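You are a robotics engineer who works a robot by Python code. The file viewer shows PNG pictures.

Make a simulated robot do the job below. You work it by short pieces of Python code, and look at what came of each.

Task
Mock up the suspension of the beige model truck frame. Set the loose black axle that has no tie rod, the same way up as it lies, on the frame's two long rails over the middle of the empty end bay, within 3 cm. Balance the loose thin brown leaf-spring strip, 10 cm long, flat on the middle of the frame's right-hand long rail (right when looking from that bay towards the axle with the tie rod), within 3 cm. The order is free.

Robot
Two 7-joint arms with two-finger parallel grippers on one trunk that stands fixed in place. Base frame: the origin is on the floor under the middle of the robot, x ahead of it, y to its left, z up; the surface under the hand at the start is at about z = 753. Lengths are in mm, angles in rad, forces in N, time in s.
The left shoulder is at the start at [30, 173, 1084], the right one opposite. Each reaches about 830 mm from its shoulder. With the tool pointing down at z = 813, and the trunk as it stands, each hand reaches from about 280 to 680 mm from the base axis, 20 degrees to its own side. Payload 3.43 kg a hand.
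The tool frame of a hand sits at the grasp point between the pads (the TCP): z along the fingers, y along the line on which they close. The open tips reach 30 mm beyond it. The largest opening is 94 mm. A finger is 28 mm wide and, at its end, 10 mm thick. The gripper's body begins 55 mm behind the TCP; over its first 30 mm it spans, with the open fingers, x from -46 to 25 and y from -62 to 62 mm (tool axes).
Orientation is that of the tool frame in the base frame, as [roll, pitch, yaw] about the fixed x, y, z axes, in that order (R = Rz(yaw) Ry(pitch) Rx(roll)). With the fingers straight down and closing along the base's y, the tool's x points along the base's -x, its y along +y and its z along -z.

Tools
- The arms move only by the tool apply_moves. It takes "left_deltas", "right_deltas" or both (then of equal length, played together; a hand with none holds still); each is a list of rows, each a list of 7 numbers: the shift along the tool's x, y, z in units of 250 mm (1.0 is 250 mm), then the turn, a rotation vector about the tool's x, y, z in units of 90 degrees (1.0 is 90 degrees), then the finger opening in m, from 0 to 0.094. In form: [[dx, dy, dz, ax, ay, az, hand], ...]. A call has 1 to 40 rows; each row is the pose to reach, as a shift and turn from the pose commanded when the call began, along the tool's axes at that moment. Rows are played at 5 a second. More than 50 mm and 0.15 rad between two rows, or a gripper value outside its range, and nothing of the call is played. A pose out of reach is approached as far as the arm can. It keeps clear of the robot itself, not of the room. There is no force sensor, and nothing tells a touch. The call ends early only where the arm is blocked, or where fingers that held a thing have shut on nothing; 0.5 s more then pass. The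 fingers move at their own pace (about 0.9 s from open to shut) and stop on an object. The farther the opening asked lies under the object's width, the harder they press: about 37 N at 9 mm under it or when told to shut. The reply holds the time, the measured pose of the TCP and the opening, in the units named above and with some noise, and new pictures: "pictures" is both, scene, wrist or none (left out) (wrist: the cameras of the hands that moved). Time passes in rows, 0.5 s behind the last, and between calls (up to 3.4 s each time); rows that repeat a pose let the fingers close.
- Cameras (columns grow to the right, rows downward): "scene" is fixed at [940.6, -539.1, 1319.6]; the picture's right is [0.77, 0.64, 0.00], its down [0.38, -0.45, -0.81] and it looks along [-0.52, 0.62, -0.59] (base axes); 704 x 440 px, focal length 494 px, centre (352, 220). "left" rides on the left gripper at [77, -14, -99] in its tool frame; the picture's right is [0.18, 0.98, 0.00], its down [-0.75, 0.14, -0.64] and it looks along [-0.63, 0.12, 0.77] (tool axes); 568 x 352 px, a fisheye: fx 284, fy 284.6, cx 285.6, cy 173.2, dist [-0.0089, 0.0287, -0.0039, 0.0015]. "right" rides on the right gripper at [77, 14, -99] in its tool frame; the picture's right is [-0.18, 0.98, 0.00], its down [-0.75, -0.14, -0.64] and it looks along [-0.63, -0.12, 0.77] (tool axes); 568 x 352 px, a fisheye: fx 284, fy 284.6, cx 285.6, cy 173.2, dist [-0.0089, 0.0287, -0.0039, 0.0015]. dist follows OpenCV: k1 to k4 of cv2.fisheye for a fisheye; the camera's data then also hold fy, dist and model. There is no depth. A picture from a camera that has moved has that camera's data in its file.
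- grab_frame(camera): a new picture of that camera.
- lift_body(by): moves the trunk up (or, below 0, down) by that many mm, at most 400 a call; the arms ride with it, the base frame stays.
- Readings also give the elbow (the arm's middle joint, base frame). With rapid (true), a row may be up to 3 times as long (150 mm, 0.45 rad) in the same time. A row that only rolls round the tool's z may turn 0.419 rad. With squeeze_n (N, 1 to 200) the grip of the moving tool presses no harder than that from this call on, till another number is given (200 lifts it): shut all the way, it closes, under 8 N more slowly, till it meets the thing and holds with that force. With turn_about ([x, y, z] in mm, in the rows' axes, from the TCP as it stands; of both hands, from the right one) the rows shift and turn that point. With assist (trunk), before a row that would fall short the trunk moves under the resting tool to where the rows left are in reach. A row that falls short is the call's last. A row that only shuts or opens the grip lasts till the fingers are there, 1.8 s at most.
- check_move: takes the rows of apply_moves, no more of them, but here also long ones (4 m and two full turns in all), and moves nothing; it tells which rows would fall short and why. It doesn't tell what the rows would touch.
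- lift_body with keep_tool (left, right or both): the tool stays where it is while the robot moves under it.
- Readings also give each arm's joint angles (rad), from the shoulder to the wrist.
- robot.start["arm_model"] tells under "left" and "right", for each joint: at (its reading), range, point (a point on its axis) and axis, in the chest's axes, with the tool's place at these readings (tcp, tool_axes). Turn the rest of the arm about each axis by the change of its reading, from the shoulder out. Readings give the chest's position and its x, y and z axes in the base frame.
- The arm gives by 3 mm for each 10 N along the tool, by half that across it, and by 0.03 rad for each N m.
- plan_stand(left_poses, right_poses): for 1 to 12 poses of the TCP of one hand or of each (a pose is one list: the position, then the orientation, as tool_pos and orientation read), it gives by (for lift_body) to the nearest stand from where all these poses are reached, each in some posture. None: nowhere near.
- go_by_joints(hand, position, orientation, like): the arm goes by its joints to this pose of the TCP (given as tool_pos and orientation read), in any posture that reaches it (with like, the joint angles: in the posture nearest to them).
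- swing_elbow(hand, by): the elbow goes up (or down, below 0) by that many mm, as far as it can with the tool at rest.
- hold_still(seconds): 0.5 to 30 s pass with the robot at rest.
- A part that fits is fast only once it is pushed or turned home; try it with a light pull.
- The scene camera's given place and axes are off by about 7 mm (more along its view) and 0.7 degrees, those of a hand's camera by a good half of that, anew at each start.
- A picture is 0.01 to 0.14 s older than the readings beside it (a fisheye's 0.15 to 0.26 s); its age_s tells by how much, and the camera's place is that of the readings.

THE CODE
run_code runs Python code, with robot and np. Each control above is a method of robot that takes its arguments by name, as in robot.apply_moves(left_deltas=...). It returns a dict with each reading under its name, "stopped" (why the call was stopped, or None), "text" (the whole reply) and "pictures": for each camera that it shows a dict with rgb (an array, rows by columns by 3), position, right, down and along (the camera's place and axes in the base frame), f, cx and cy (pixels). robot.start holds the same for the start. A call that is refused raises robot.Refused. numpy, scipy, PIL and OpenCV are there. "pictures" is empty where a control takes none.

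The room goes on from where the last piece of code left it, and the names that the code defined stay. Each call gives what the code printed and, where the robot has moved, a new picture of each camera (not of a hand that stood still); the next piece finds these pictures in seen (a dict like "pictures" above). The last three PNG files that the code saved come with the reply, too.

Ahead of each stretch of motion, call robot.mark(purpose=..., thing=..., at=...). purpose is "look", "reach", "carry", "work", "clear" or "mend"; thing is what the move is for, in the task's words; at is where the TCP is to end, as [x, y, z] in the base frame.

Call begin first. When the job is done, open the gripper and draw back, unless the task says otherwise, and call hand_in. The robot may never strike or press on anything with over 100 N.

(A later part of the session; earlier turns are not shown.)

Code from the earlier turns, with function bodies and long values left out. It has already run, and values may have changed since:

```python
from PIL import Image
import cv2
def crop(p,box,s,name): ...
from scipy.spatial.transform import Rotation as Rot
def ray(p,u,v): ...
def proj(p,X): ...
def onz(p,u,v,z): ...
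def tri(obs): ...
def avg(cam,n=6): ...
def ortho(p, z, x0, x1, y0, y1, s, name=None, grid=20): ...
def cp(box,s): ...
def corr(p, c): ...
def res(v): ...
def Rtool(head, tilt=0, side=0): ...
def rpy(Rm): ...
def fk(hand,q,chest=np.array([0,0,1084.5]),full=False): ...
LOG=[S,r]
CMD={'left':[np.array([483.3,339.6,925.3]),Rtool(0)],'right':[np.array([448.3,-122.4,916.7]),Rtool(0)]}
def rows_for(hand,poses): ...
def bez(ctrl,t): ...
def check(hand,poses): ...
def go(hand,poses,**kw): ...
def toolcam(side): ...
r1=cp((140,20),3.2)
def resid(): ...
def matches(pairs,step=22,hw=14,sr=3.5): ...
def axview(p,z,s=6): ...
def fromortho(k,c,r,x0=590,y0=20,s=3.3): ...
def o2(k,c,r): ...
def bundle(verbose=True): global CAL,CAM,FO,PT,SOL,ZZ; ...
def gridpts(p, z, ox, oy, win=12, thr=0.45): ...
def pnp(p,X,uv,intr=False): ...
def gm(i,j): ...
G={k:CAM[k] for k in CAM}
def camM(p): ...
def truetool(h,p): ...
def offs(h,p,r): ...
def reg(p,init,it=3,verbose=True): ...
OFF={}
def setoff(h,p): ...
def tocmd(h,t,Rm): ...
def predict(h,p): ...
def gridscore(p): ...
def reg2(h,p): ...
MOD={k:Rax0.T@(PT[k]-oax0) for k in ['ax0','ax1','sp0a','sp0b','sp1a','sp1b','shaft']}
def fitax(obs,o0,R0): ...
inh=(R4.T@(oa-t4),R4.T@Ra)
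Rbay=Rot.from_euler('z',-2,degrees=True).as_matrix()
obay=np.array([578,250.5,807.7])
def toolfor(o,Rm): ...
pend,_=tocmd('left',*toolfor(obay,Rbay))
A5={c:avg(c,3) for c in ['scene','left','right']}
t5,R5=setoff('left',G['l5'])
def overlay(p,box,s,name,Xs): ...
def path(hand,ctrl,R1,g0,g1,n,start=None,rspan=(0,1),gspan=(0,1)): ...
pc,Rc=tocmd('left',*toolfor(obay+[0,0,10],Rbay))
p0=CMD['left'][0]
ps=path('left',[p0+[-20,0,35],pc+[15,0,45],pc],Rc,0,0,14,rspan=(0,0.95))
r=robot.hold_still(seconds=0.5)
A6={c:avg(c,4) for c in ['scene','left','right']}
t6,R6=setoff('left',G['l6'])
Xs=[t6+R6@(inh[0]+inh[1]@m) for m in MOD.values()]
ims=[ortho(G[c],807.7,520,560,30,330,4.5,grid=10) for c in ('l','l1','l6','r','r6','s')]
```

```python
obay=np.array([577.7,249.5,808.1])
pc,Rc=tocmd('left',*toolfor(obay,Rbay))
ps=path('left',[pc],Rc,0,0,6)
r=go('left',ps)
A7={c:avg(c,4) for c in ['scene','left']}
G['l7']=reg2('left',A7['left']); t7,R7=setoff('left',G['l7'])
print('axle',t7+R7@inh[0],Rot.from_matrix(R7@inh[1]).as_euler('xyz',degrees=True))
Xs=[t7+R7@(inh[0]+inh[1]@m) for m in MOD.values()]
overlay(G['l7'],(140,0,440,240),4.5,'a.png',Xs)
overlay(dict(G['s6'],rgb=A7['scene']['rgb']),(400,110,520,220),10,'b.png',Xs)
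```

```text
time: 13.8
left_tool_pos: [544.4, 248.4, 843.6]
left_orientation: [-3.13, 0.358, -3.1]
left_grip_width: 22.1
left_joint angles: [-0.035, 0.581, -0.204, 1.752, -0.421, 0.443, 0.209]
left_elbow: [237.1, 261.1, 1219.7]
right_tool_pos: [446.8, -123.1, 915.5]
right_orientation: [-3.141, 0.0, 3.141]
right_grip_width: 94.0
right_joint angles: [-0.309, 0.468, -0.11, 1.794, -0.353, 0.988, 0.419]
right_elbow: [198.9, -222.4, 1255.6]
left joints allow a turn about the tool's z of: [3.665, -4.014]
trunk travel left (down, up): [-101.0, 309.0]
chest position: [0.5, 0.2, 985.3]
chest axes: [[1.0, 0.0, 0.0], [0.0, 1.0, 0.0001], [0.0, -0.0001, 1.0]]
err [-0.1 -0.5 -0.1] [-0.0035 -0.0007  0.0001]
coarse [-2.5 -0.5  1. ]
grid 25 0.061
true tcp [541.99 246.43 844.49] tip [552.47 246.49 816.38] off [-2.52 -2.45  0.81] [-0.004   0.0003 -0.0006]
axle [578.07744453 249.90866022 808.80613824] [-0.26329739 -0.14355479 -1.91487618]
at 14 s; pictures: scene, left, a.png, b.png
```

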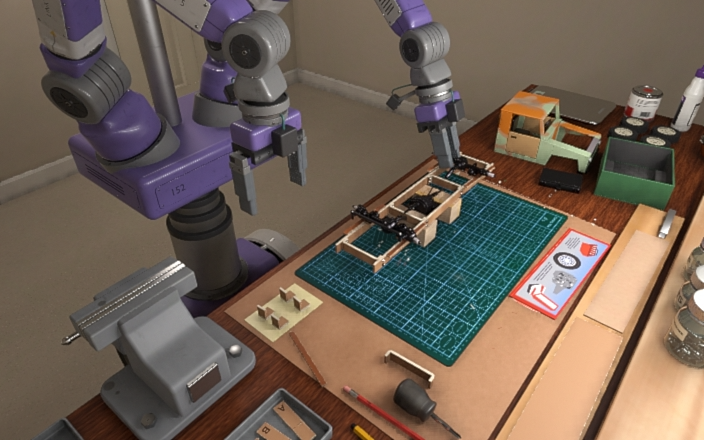

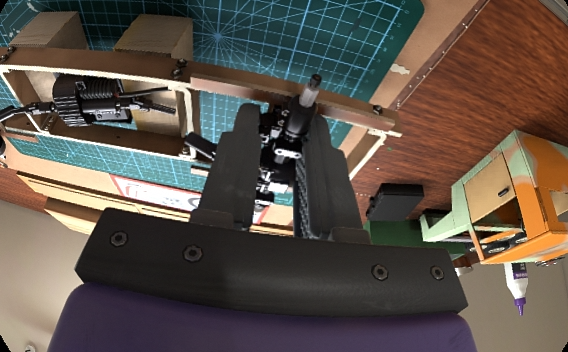

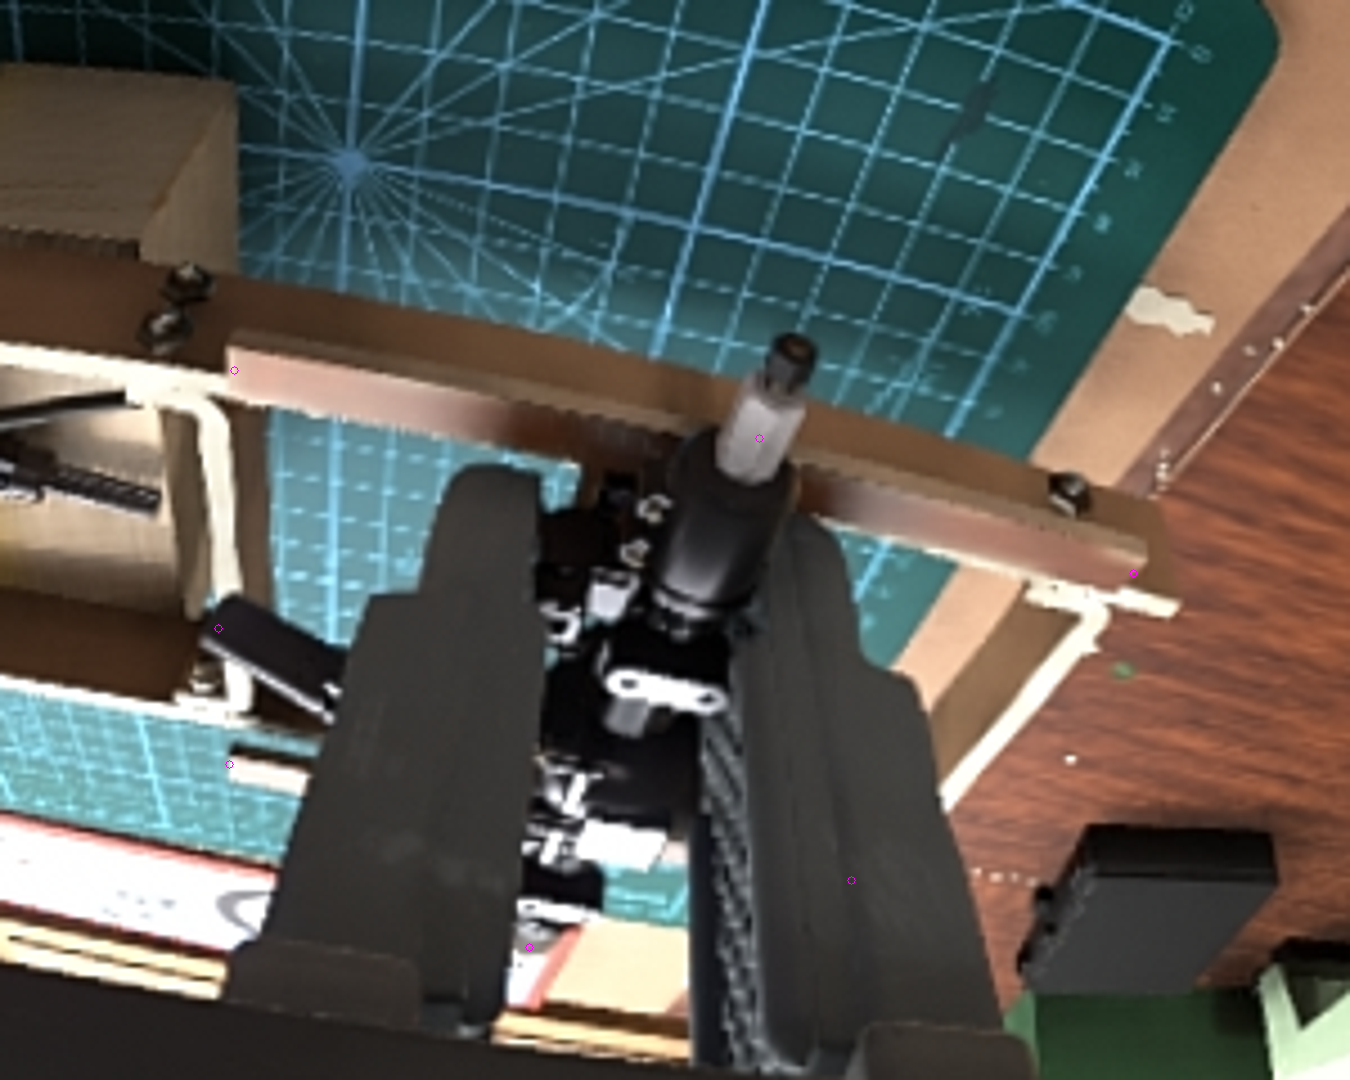

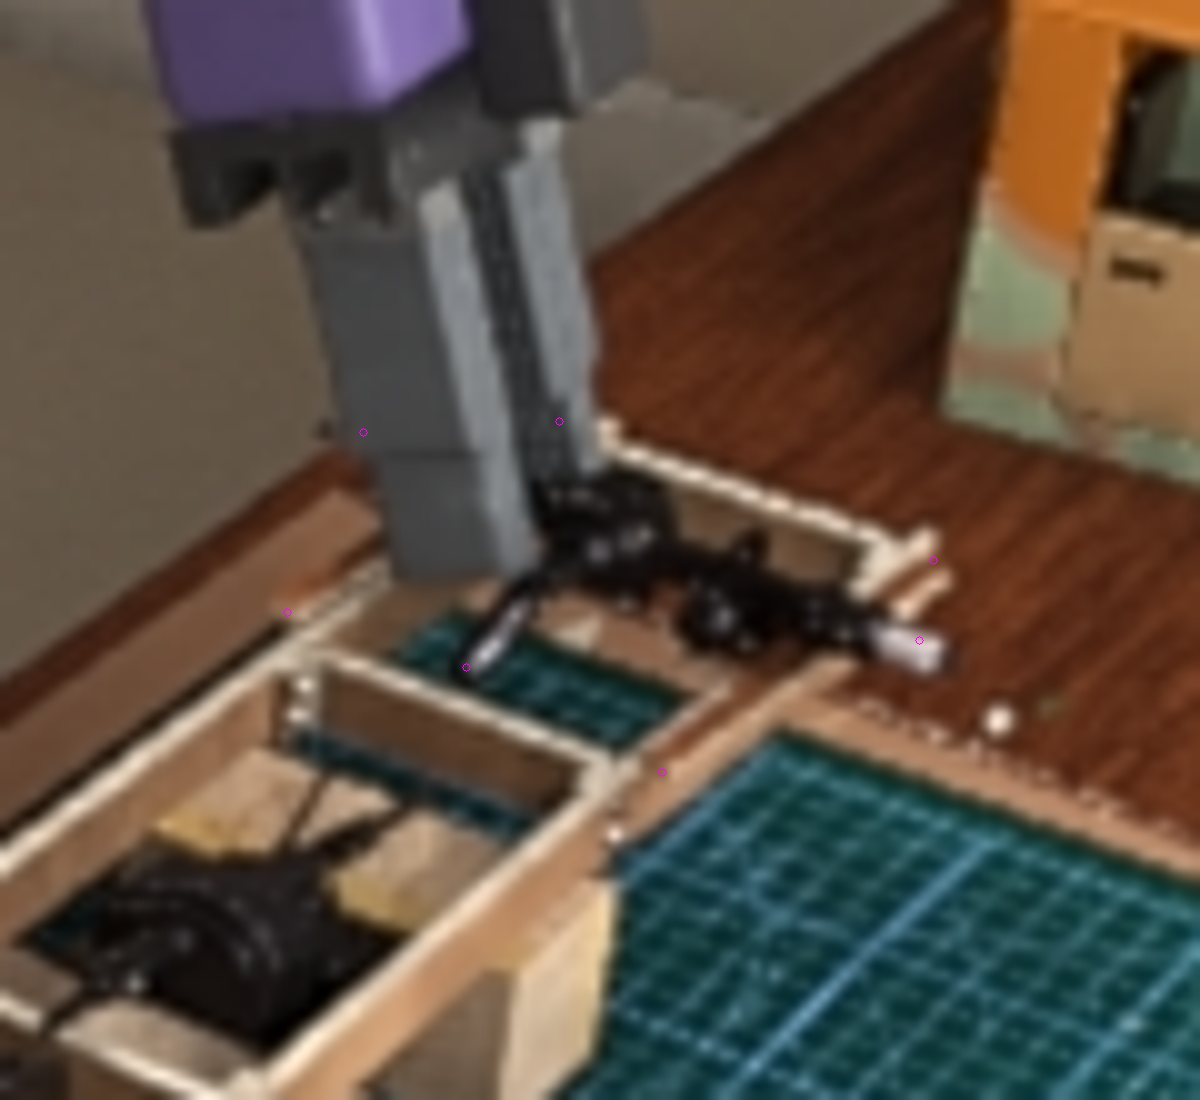

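```python
robot.mark(purpose='clear',thing='loose black axle without tie rod',at=[520.,290.,930.])
r=go('left',[(CMD['left'][0],CMD['left'][1],38)])
A8={c:avg(c,4) for c in ['scene','left']}
G['l8']=reg2('left',A8['left']); t8,R8=setoff('left',G['l8'])
Xs=[obay+Rbay@m for m in MOD.values()]
overlay(G['l8'],(140,0,440,240),4.5,'a.png',Xs)
overlay(dict(G['s6'],rgb=A8['scene']['rgb']),(400,110,520,220),10,'b.png',Xs)
```

```text
time: 14.6
left_tool_pos: [544.4, 248.2, 843.1]
left_orientation: [-3.132, 0.358, -3.1]
left_grip_width: 37.9
left_joint angles: [-0.037, 0.583, -0.206, 1.752, -0.421, 0.442, 0.209]
left_elbow: [237.1, 261.1, 1219.7]
right_tool_pos: [446.7, -123.1, 915.5]
right_orientation: [-3.141, 0.0, 3.141]
right_grip_width: 94.0
right_joint angles: [-0.309, 0.468, -0.11, 1.794, -0.353, 0.988, 0.419]
right_elbow: [200.8, -223.2, 1260.3]
left joints allow a turn about the tool's z of: [3.665, -4.014]
trunk travel left (down, up): [-101.0, 309.0]
chest position: [0.4, 0.2, 985.3]
chest axes: [[1.0, 0.0, 0.0001], [0.0, 1.0, 0.0001], [-0.0001, -0.0001, 1.0]]
err [-0.1 -0.7 -0.6] [-0.0016 -0.0006  0.0008]
coarse [-3.25 -0.5   1.  ]
grid 20 0.055
true tcp [541.38 246.34 843.45] tip [551.92 246.41 815.36] off [-3.12 -2.53 -0.23] [-0.0037 -0.0015 -0.0013]
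at 15 s; pictures: scene, left, a.png, b.png
```

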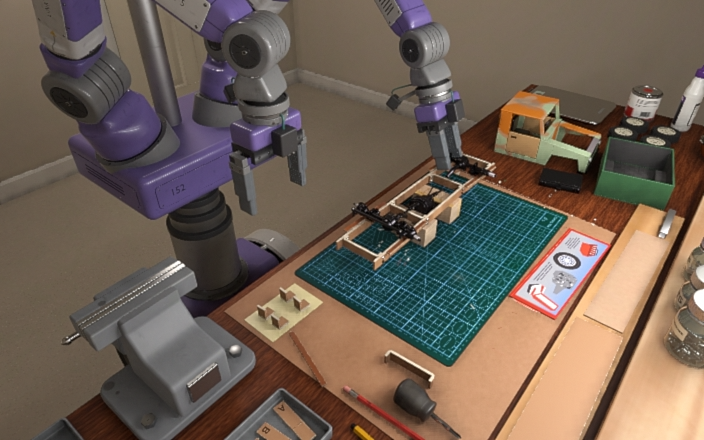

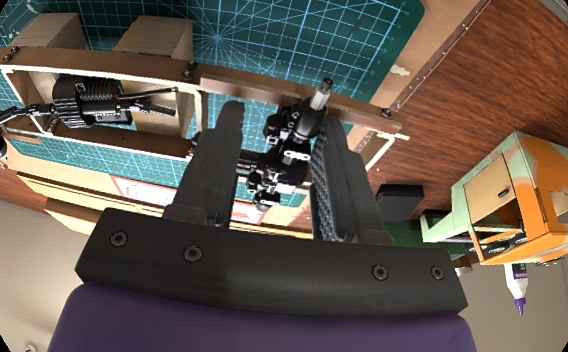

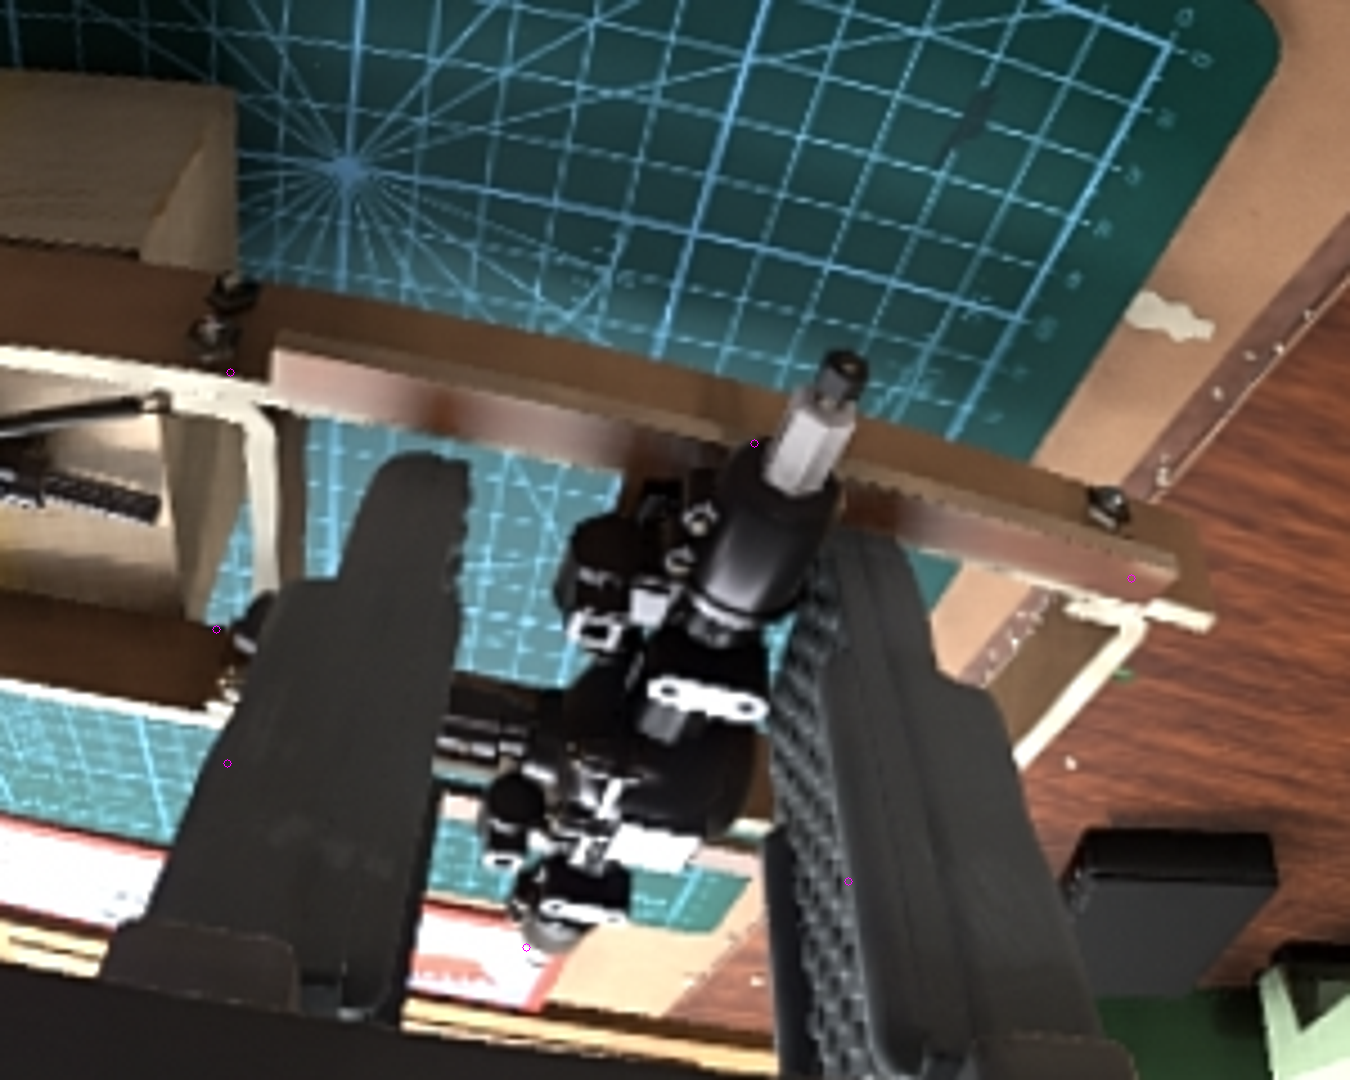

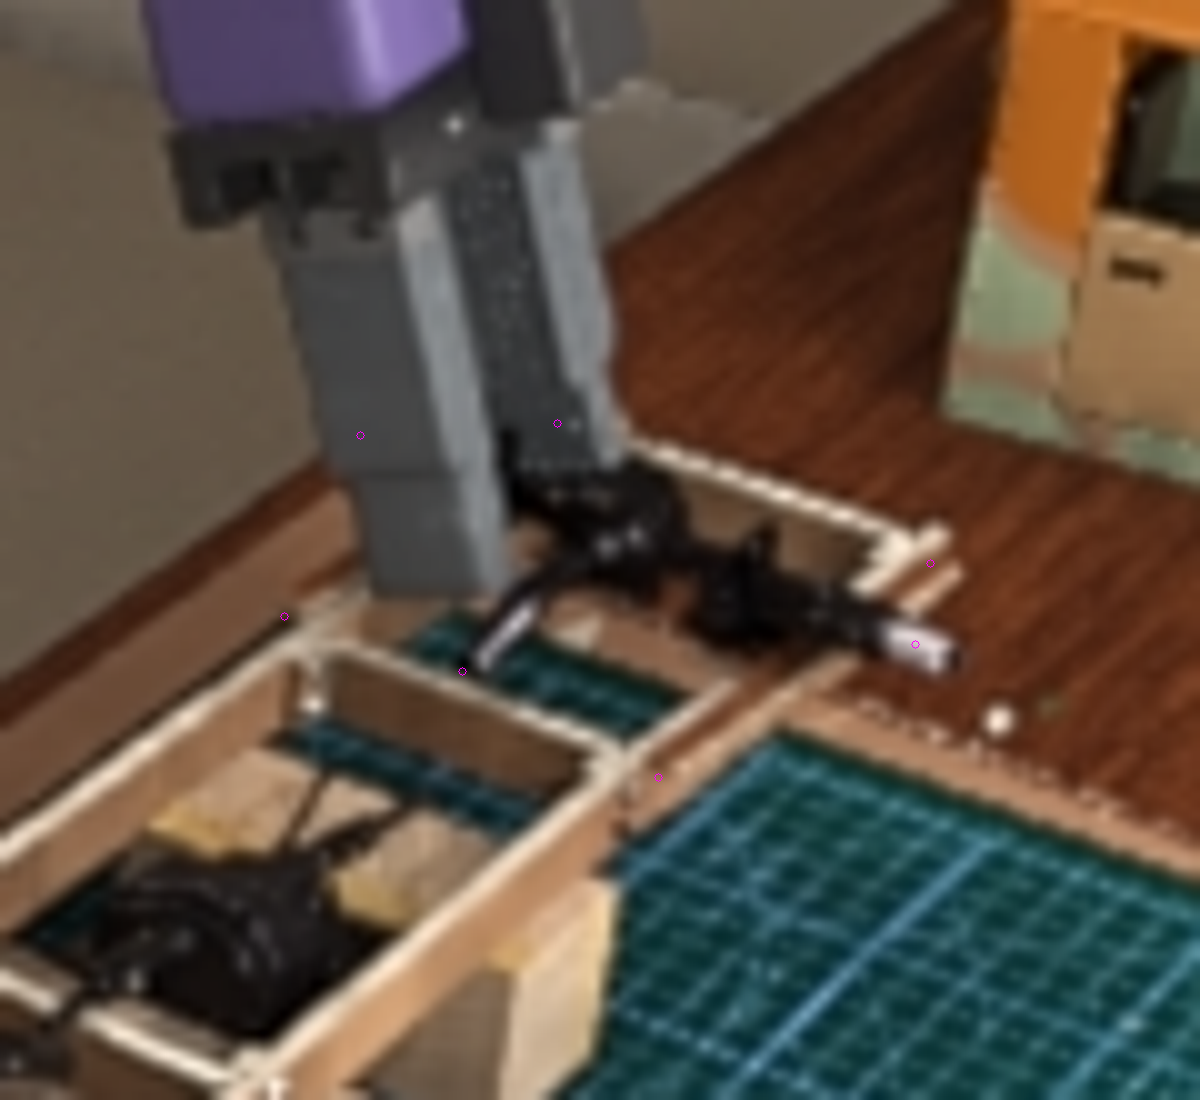

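```python
def cr(p,box,s): return np.array(Image.fromarray(p['rgb']).crop(box).resize((int((box[2]-box[0])*s),int((box[3]-box[1])*s)),Image.BICUBIC))
A8['right']=avg('right',4)
Image.fromarray(np.vstack([np.hstack([cr(A['scene'],(325,185,445,285),6) for A in (A6,A7)]),np.hstack([cr(p,(325,185,445,285),6) for p in (A8['scene'],seen['scene'])])])).save('a.png')
Image.fromarray(np.vstack([cr(A['right'],(320,100,568,230),5) for A in (A6,A8)])).save('b.png')
ims=[ortho(p,808,520,630,30,330,4.5,grid=10) for p in (G['l7'],G['l8'])]
Image.fromarray(np.vstack(ims)).save('c.png')
```

```text
at 15 s; pictures: a.png, b.png, c.png
```

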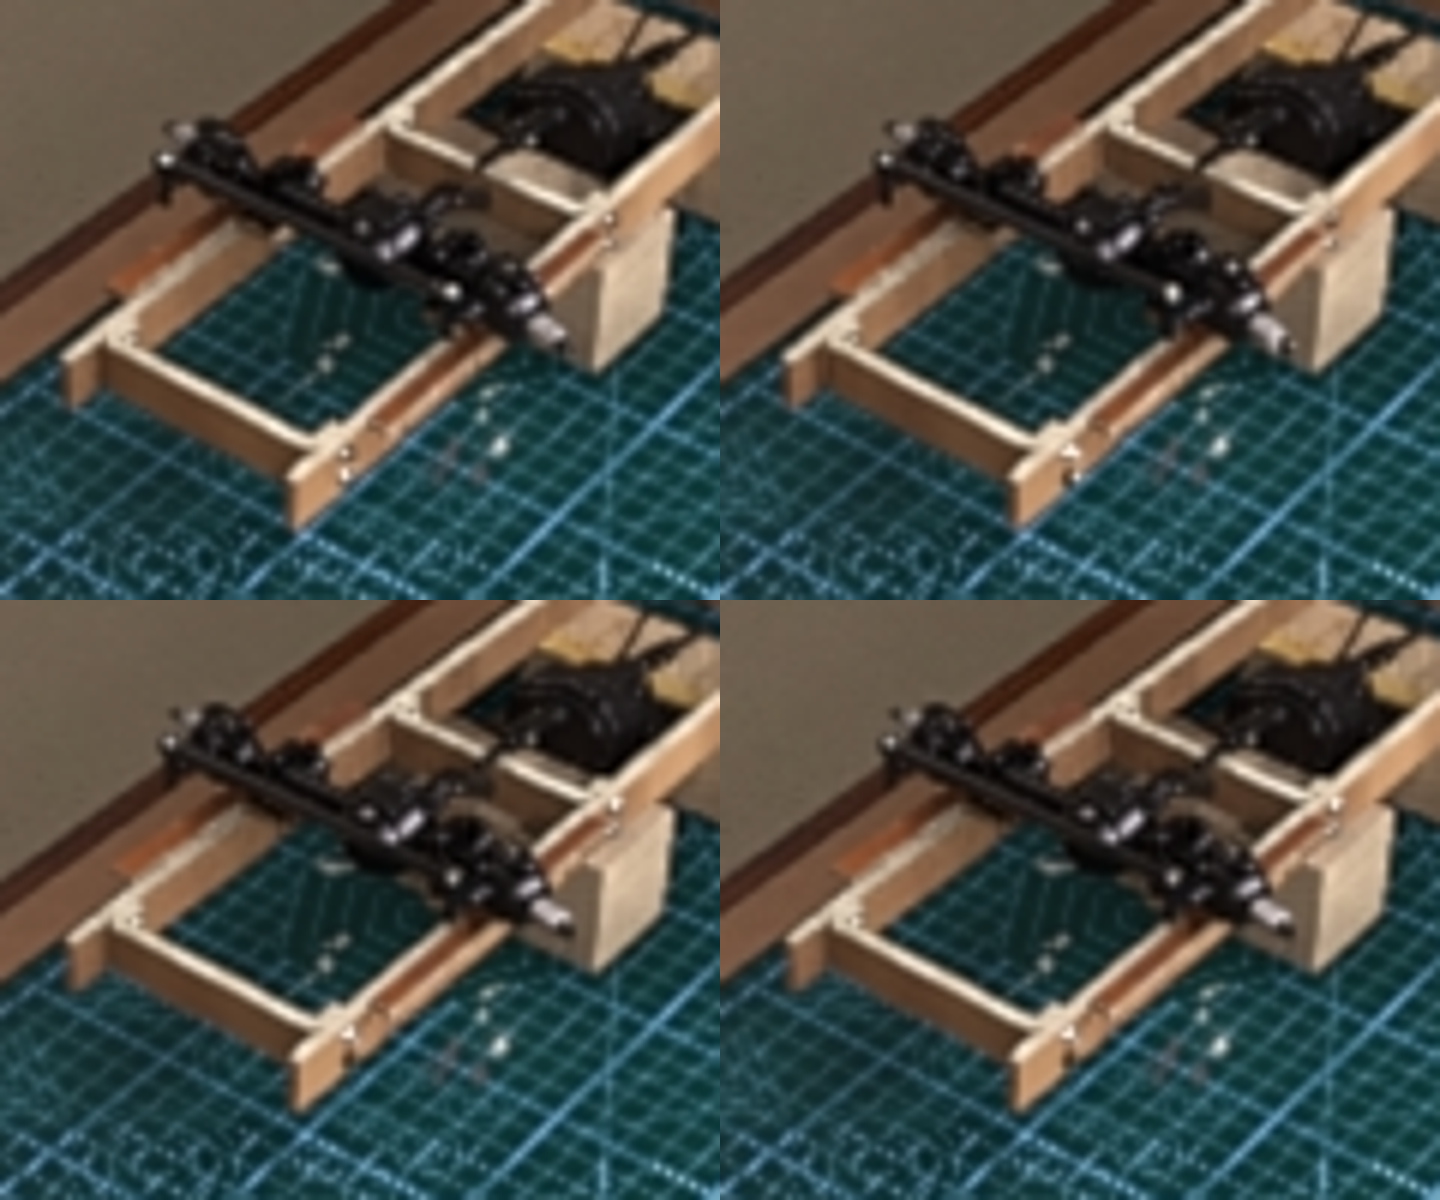

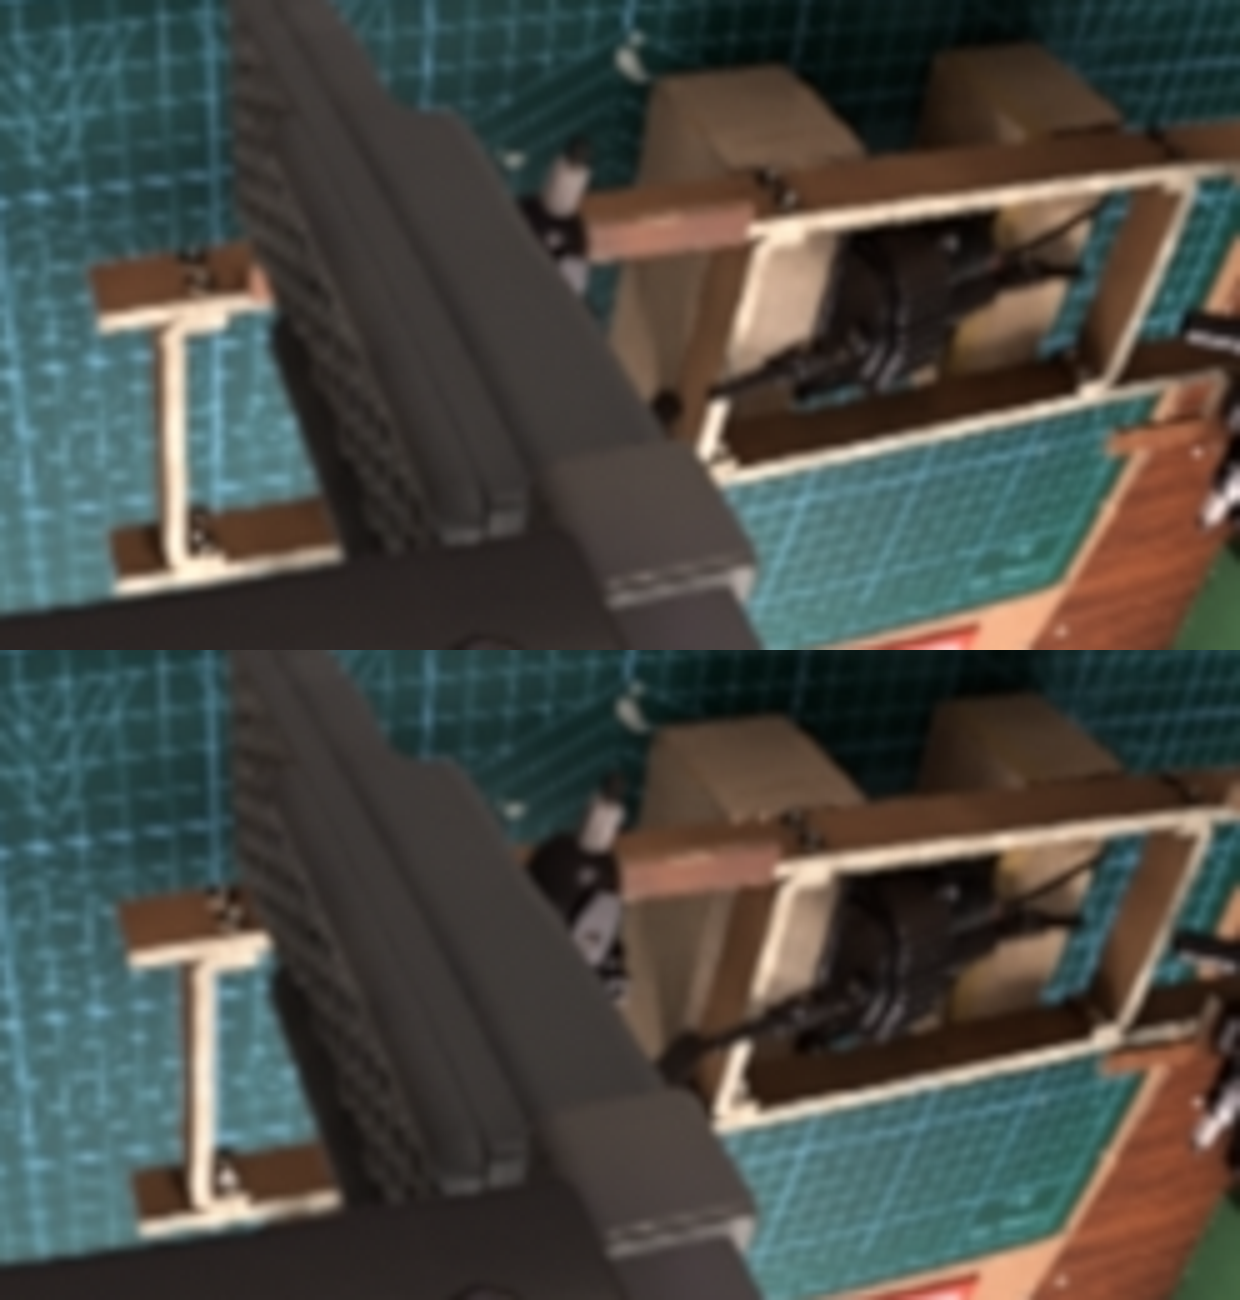

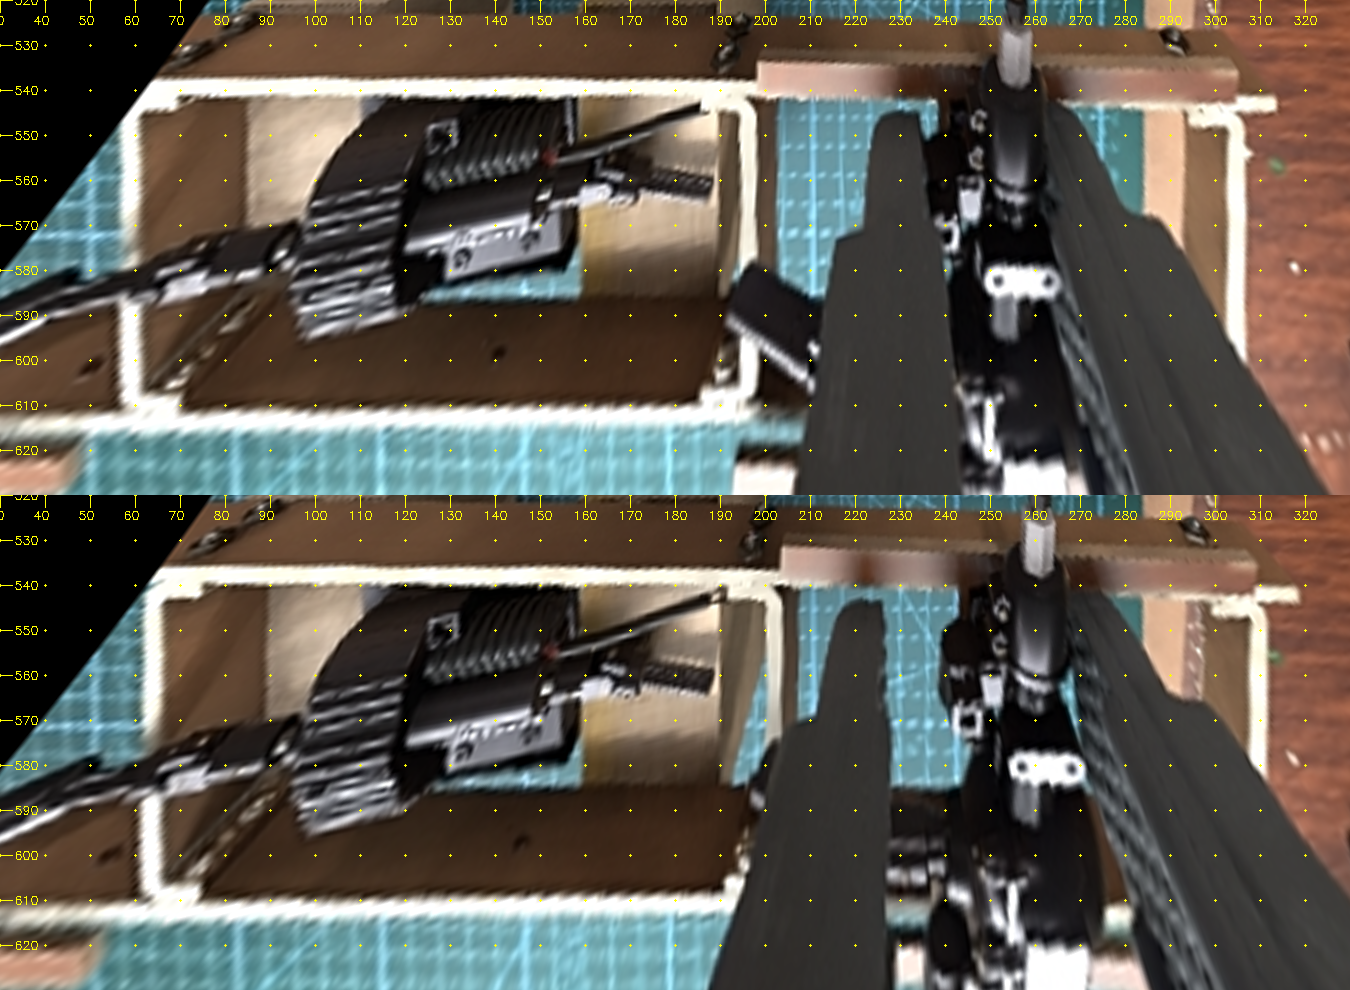

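```python
p0,R0_=CMD['left']
park=np.array([490.,305,915])
robot.mark(purpose='clear',thing='loose black axle without tie rod',at=[float(x) for x in park])
up=np.array([-0.17,0,0.985])
ps=[(p0+up*d,R0_,38) for d in (0.6,2,5,10,18,29)]
ps+=[(bez([p0+up*29,p0+up*60,park],1-(1-t)**2.2),R0_,38) for t in np.array([0.07,0.15,0.25,0.37,0.5,0.65,0.82,1])]
r=go('left',ps)
A9={c:avg(c,4) for c in ['scene','left','right']}
G['l9']=reg2('left',A9['left']); G['r9']=reg2('right',A9['right']); G['s9']=dict(G['s6'],rgb=A9['scene']['rgb'])
crop(A9['scene'],(400,120,520,230),10,'a.png')
ims=[ortho(G[c],808,500,650,-90,330,3.2,grid=10*2) for c in ('l9','r9','s9')]
Image.fromarray(np.vstack(ims)).save('b.png')
ims=[ortho(G[c],752.5,550,700,-300,-190,4,grid=10*2) for c in ('r','r9','s9')]
Image.fromarray(np.hstack(ims)).save('c.png')
```

```text
time: 17.9
left_tool_pos: [490.0, 304.6, 914.5]
left_orientation: [-3.132, 0.356, -3.101]
left_grip_width: 38.2
left_joint angles: [0.059, 0.309, -0.176, 1.864, -0.363, 0.567, 0.028]
left_elbow: [163.2, 286.7, 1259.2]
right_tool_pos: [446.8, -123.0, 915.5]
right_orientation: [-3.141, 0.0, 3.141]
right_grip_width: 94.0
right_joint angles: [-0.309, 0.468, -0.11, 1.794, -0.353, 0.988, 0.419]
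right_elbow: [200.8, -223.2, 1260.3]
left joints allow a turn about the tool's z of: [3.316, -4.189]
trunk travel left (down, up): [-101.0, 309.0]
chest position: [0.6, 0.3, 985.3]
chest axes: [[1.0, 0.0, -0.0001], [0.0, 1.0, 0.0], [0.0001, 0.0, 1.0]]
err [ 0.  -0.4 -0.5] [-0.0017  0.0014 -0.0002]
coarse [-3.25 -0.75  0.  ]
grid 61 0.051
coarse [ 0.25 -2.25 -0.5 ]
grid 42 0.042
at 18 s; pictures: scene, left, a.png, b.png, c.png
```

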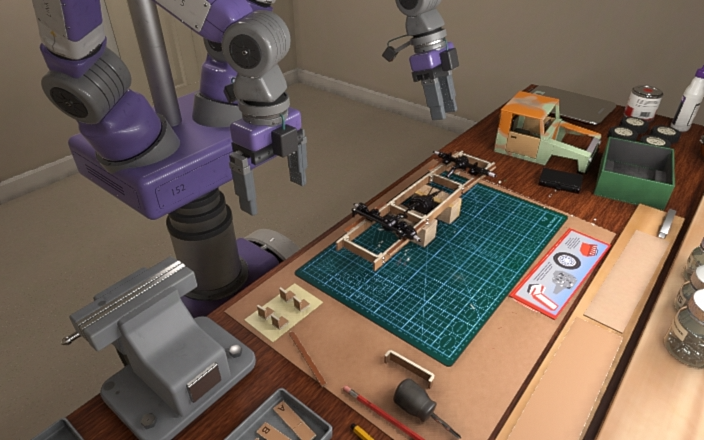

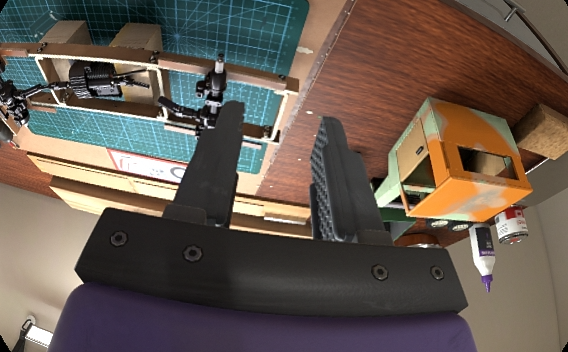

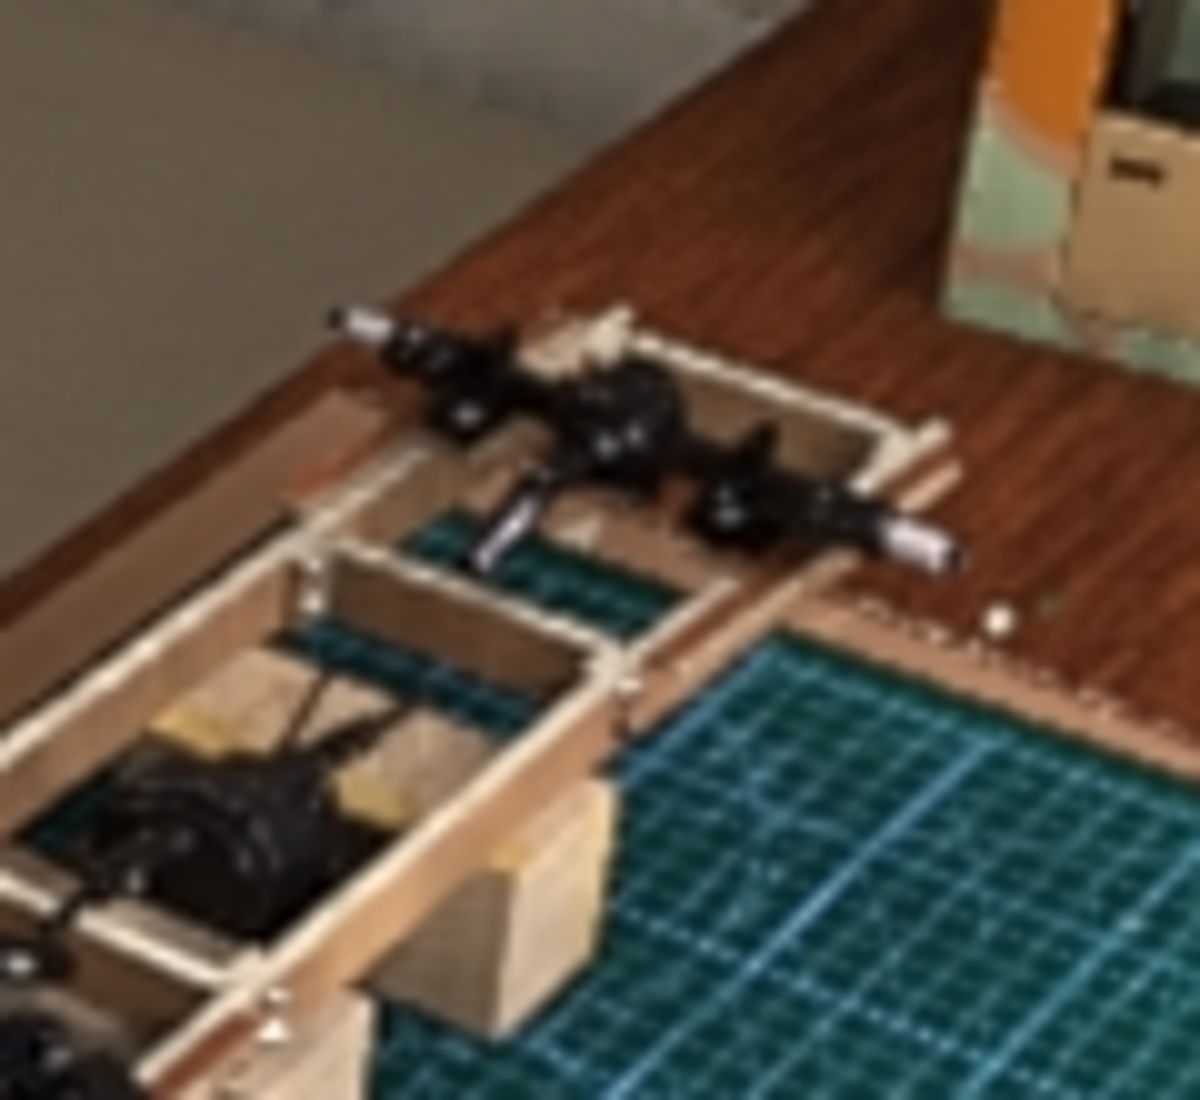

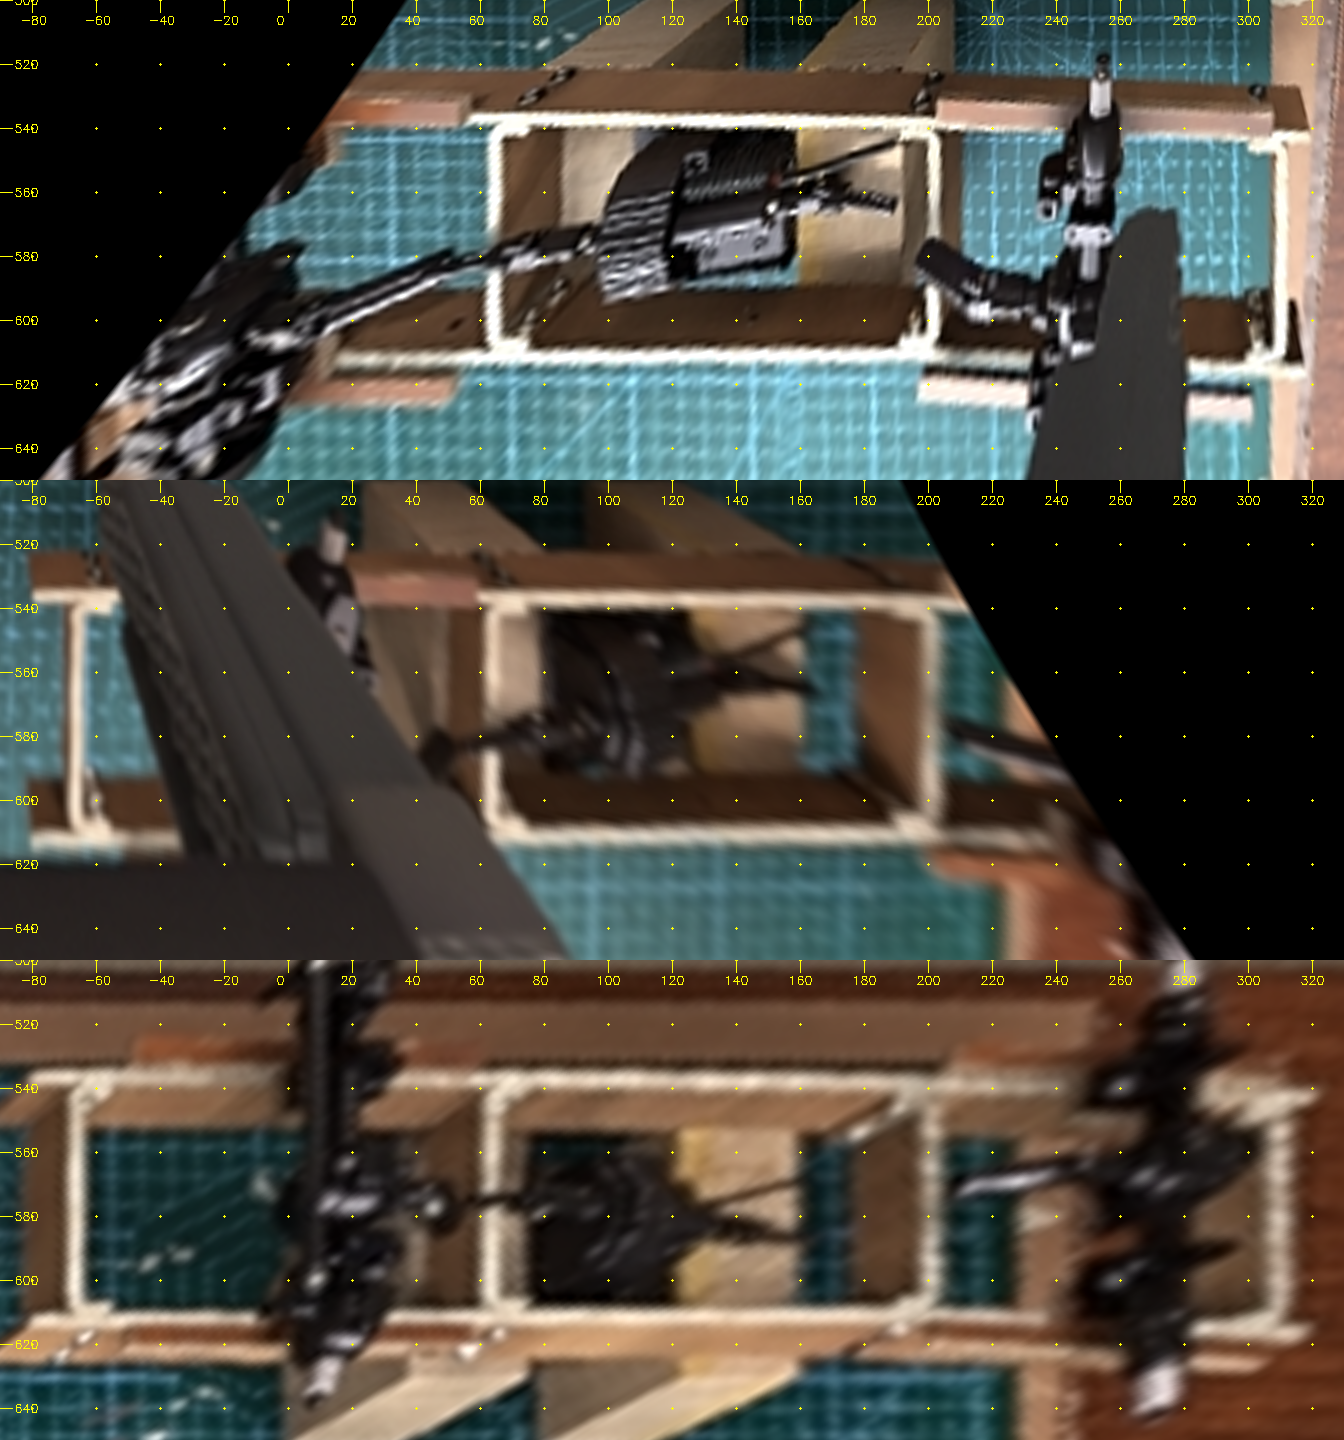

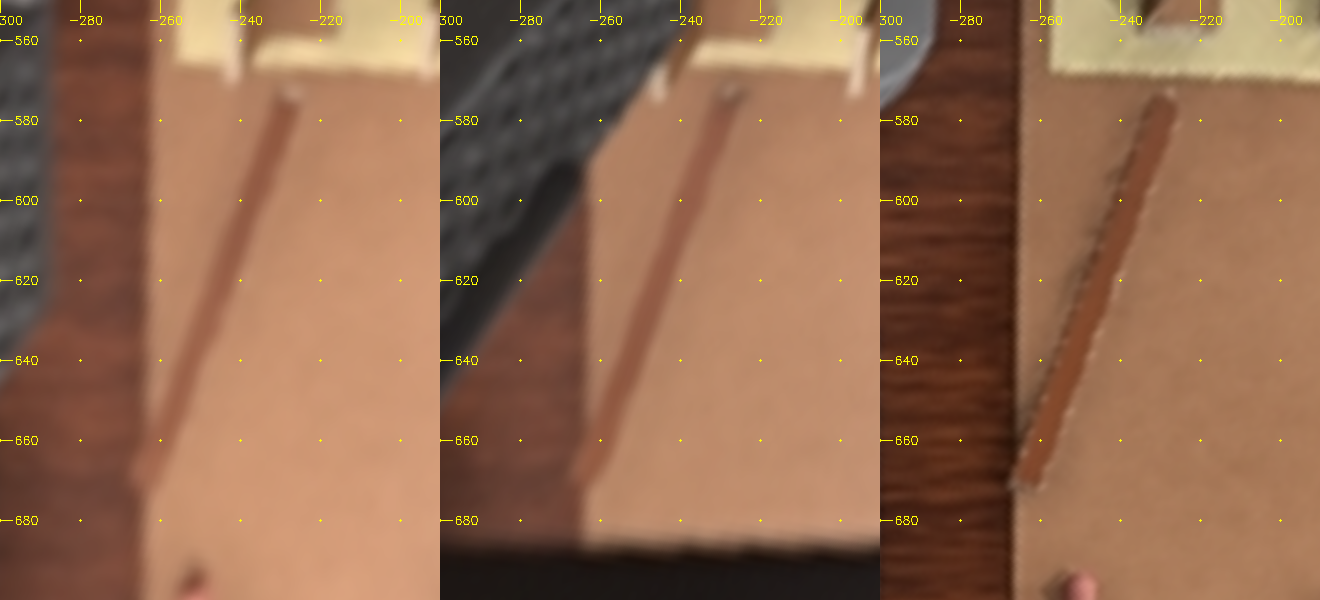

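```python
setoff('right',G['r9'])
sd=cp((200,40),8)
tr_,Rr_=truetool('right',G['r'])
for uvs,uvr in [(sd(683,675),r1(723,250)),(sd(783,713),r1(724,392)),(sd(392,912),r1(209,467))]:
    X,e=tri([(G['s6'],*uvs),(G['r'],*uvr)]); print(Rr_.T@(X-tr_),e)
OFF['right']=(np.array([-1.5,-1.5,0.]),np.eye(3))
stc=np.array([622.5,-245.8,751.2]); sh=-20.4; su=np.array([np.cos(np.radians(sh)),np.sin(np.radians(sh)),0])
Rs=Rtool(sh); pgs,Rc=tocmd('right',stc-4*su+[0,0,30],Rs); pre=pgs+[0,0,20]
ps=path('right',[[560,-195,915],pre+[-10,6,50],pre],Rc,94,24,14,gspan=(0,0.8))
res_=robot.check_move(right_deltas=rows_for('right',ps+[(pgs,Rc,24)]))['text']; print(res_)
if 'every row is in reach' in res_:
    robot.mark(purpose='reach',thing='loose thin brown leaf-spring strip',at=[float(x) for x in pgs])
    r=go('right',ps)
    r=robot.hold_still(seconds=0.5); LOG.append(r); print(r['right_tool_pos'],r['right_orientation'],r['right_joint angles'],r['chest axes'])
    A10={c:avg(c,6) for c in ['scene','right']}
    crop(A10['right'],(150,0,410,240),5,'a.png')
    crop(A10['scene'],(260,290,360,400),10,'b.png')
    G['r10']=reg2('right',A10['right']); setoff('right',G['r10'])
```

```text
true tcp [ 447.56 -124.15  916.35] tip [ 447.57 -124.16  886.35] off [-0.74 -1.75 -0.35] [-0.0003 -0.0004  0.    ]
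[12.3181615  47.59190018 32.96153445] [0.5, 0.5]
[-14.8833599   46.72933603  32.07090742] [0.5, 0.5]
[-15.41384742 -49.07034408  33.04037821] [0.2, 0.2]
every row is in reach
time: 20.9
left_tool_pos: [490.0, 304.5, 914.5]
left_orientation: [-3.129, 0.357, -3.103]
left_grip_width: 38.2
left_joint angles: [0.058, 0.309, -0.176, 1.864, -0.363, 0.567, 0.028]
left_elbow: [163.2, 286.7, 1259.2]
right_tool_pos: [619.8, -242.3, 802.2]
right_orientation: [-3.14, -0.002, 2.787]
right_grip_width: 24.7
right_joint angles: [0.031, 1.1, -0.171, 0.84, -0.211, 1.18, 0.326]
right_elbow: [334.4, -229.7, 1087.2]
right joints allow a turn about the tool's z of: [2.967, -3.491]
trunk travel left (down, up): [-101.0, 309.0]
chest position: [0.5, 0.4, 985.3]
chest axes: [[1.0, 0.0, 0.0], [0.0, 1.0, -0.0001], [0.0, 0.0001, 1.0]]
err [-0.5  0.6  1. ] [-0.0008  0.0024  0.0015]
[619.9, -242.4, 802.1] [-3.14, -0.002, 2.787] [0.031, 1.1, -0.171, 0.84, -0.211, 1.18, 0.325] [[1.0, 0.0, 0.0], [0.0, 1.0, 0.0], [0.0, 0.0, 1.0]]
coarse [ 0.   -2.25 -1.5 ]
grid 24 0.015
true tcp [ 620.01 -244.31  801.41] tip [ 619.96 -244.31  771.41] off [-0.25 -1.4   0.21] [0.     0.0016 0.0018]
at 21 s; pictures: scene, right, a.png, b.png
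```

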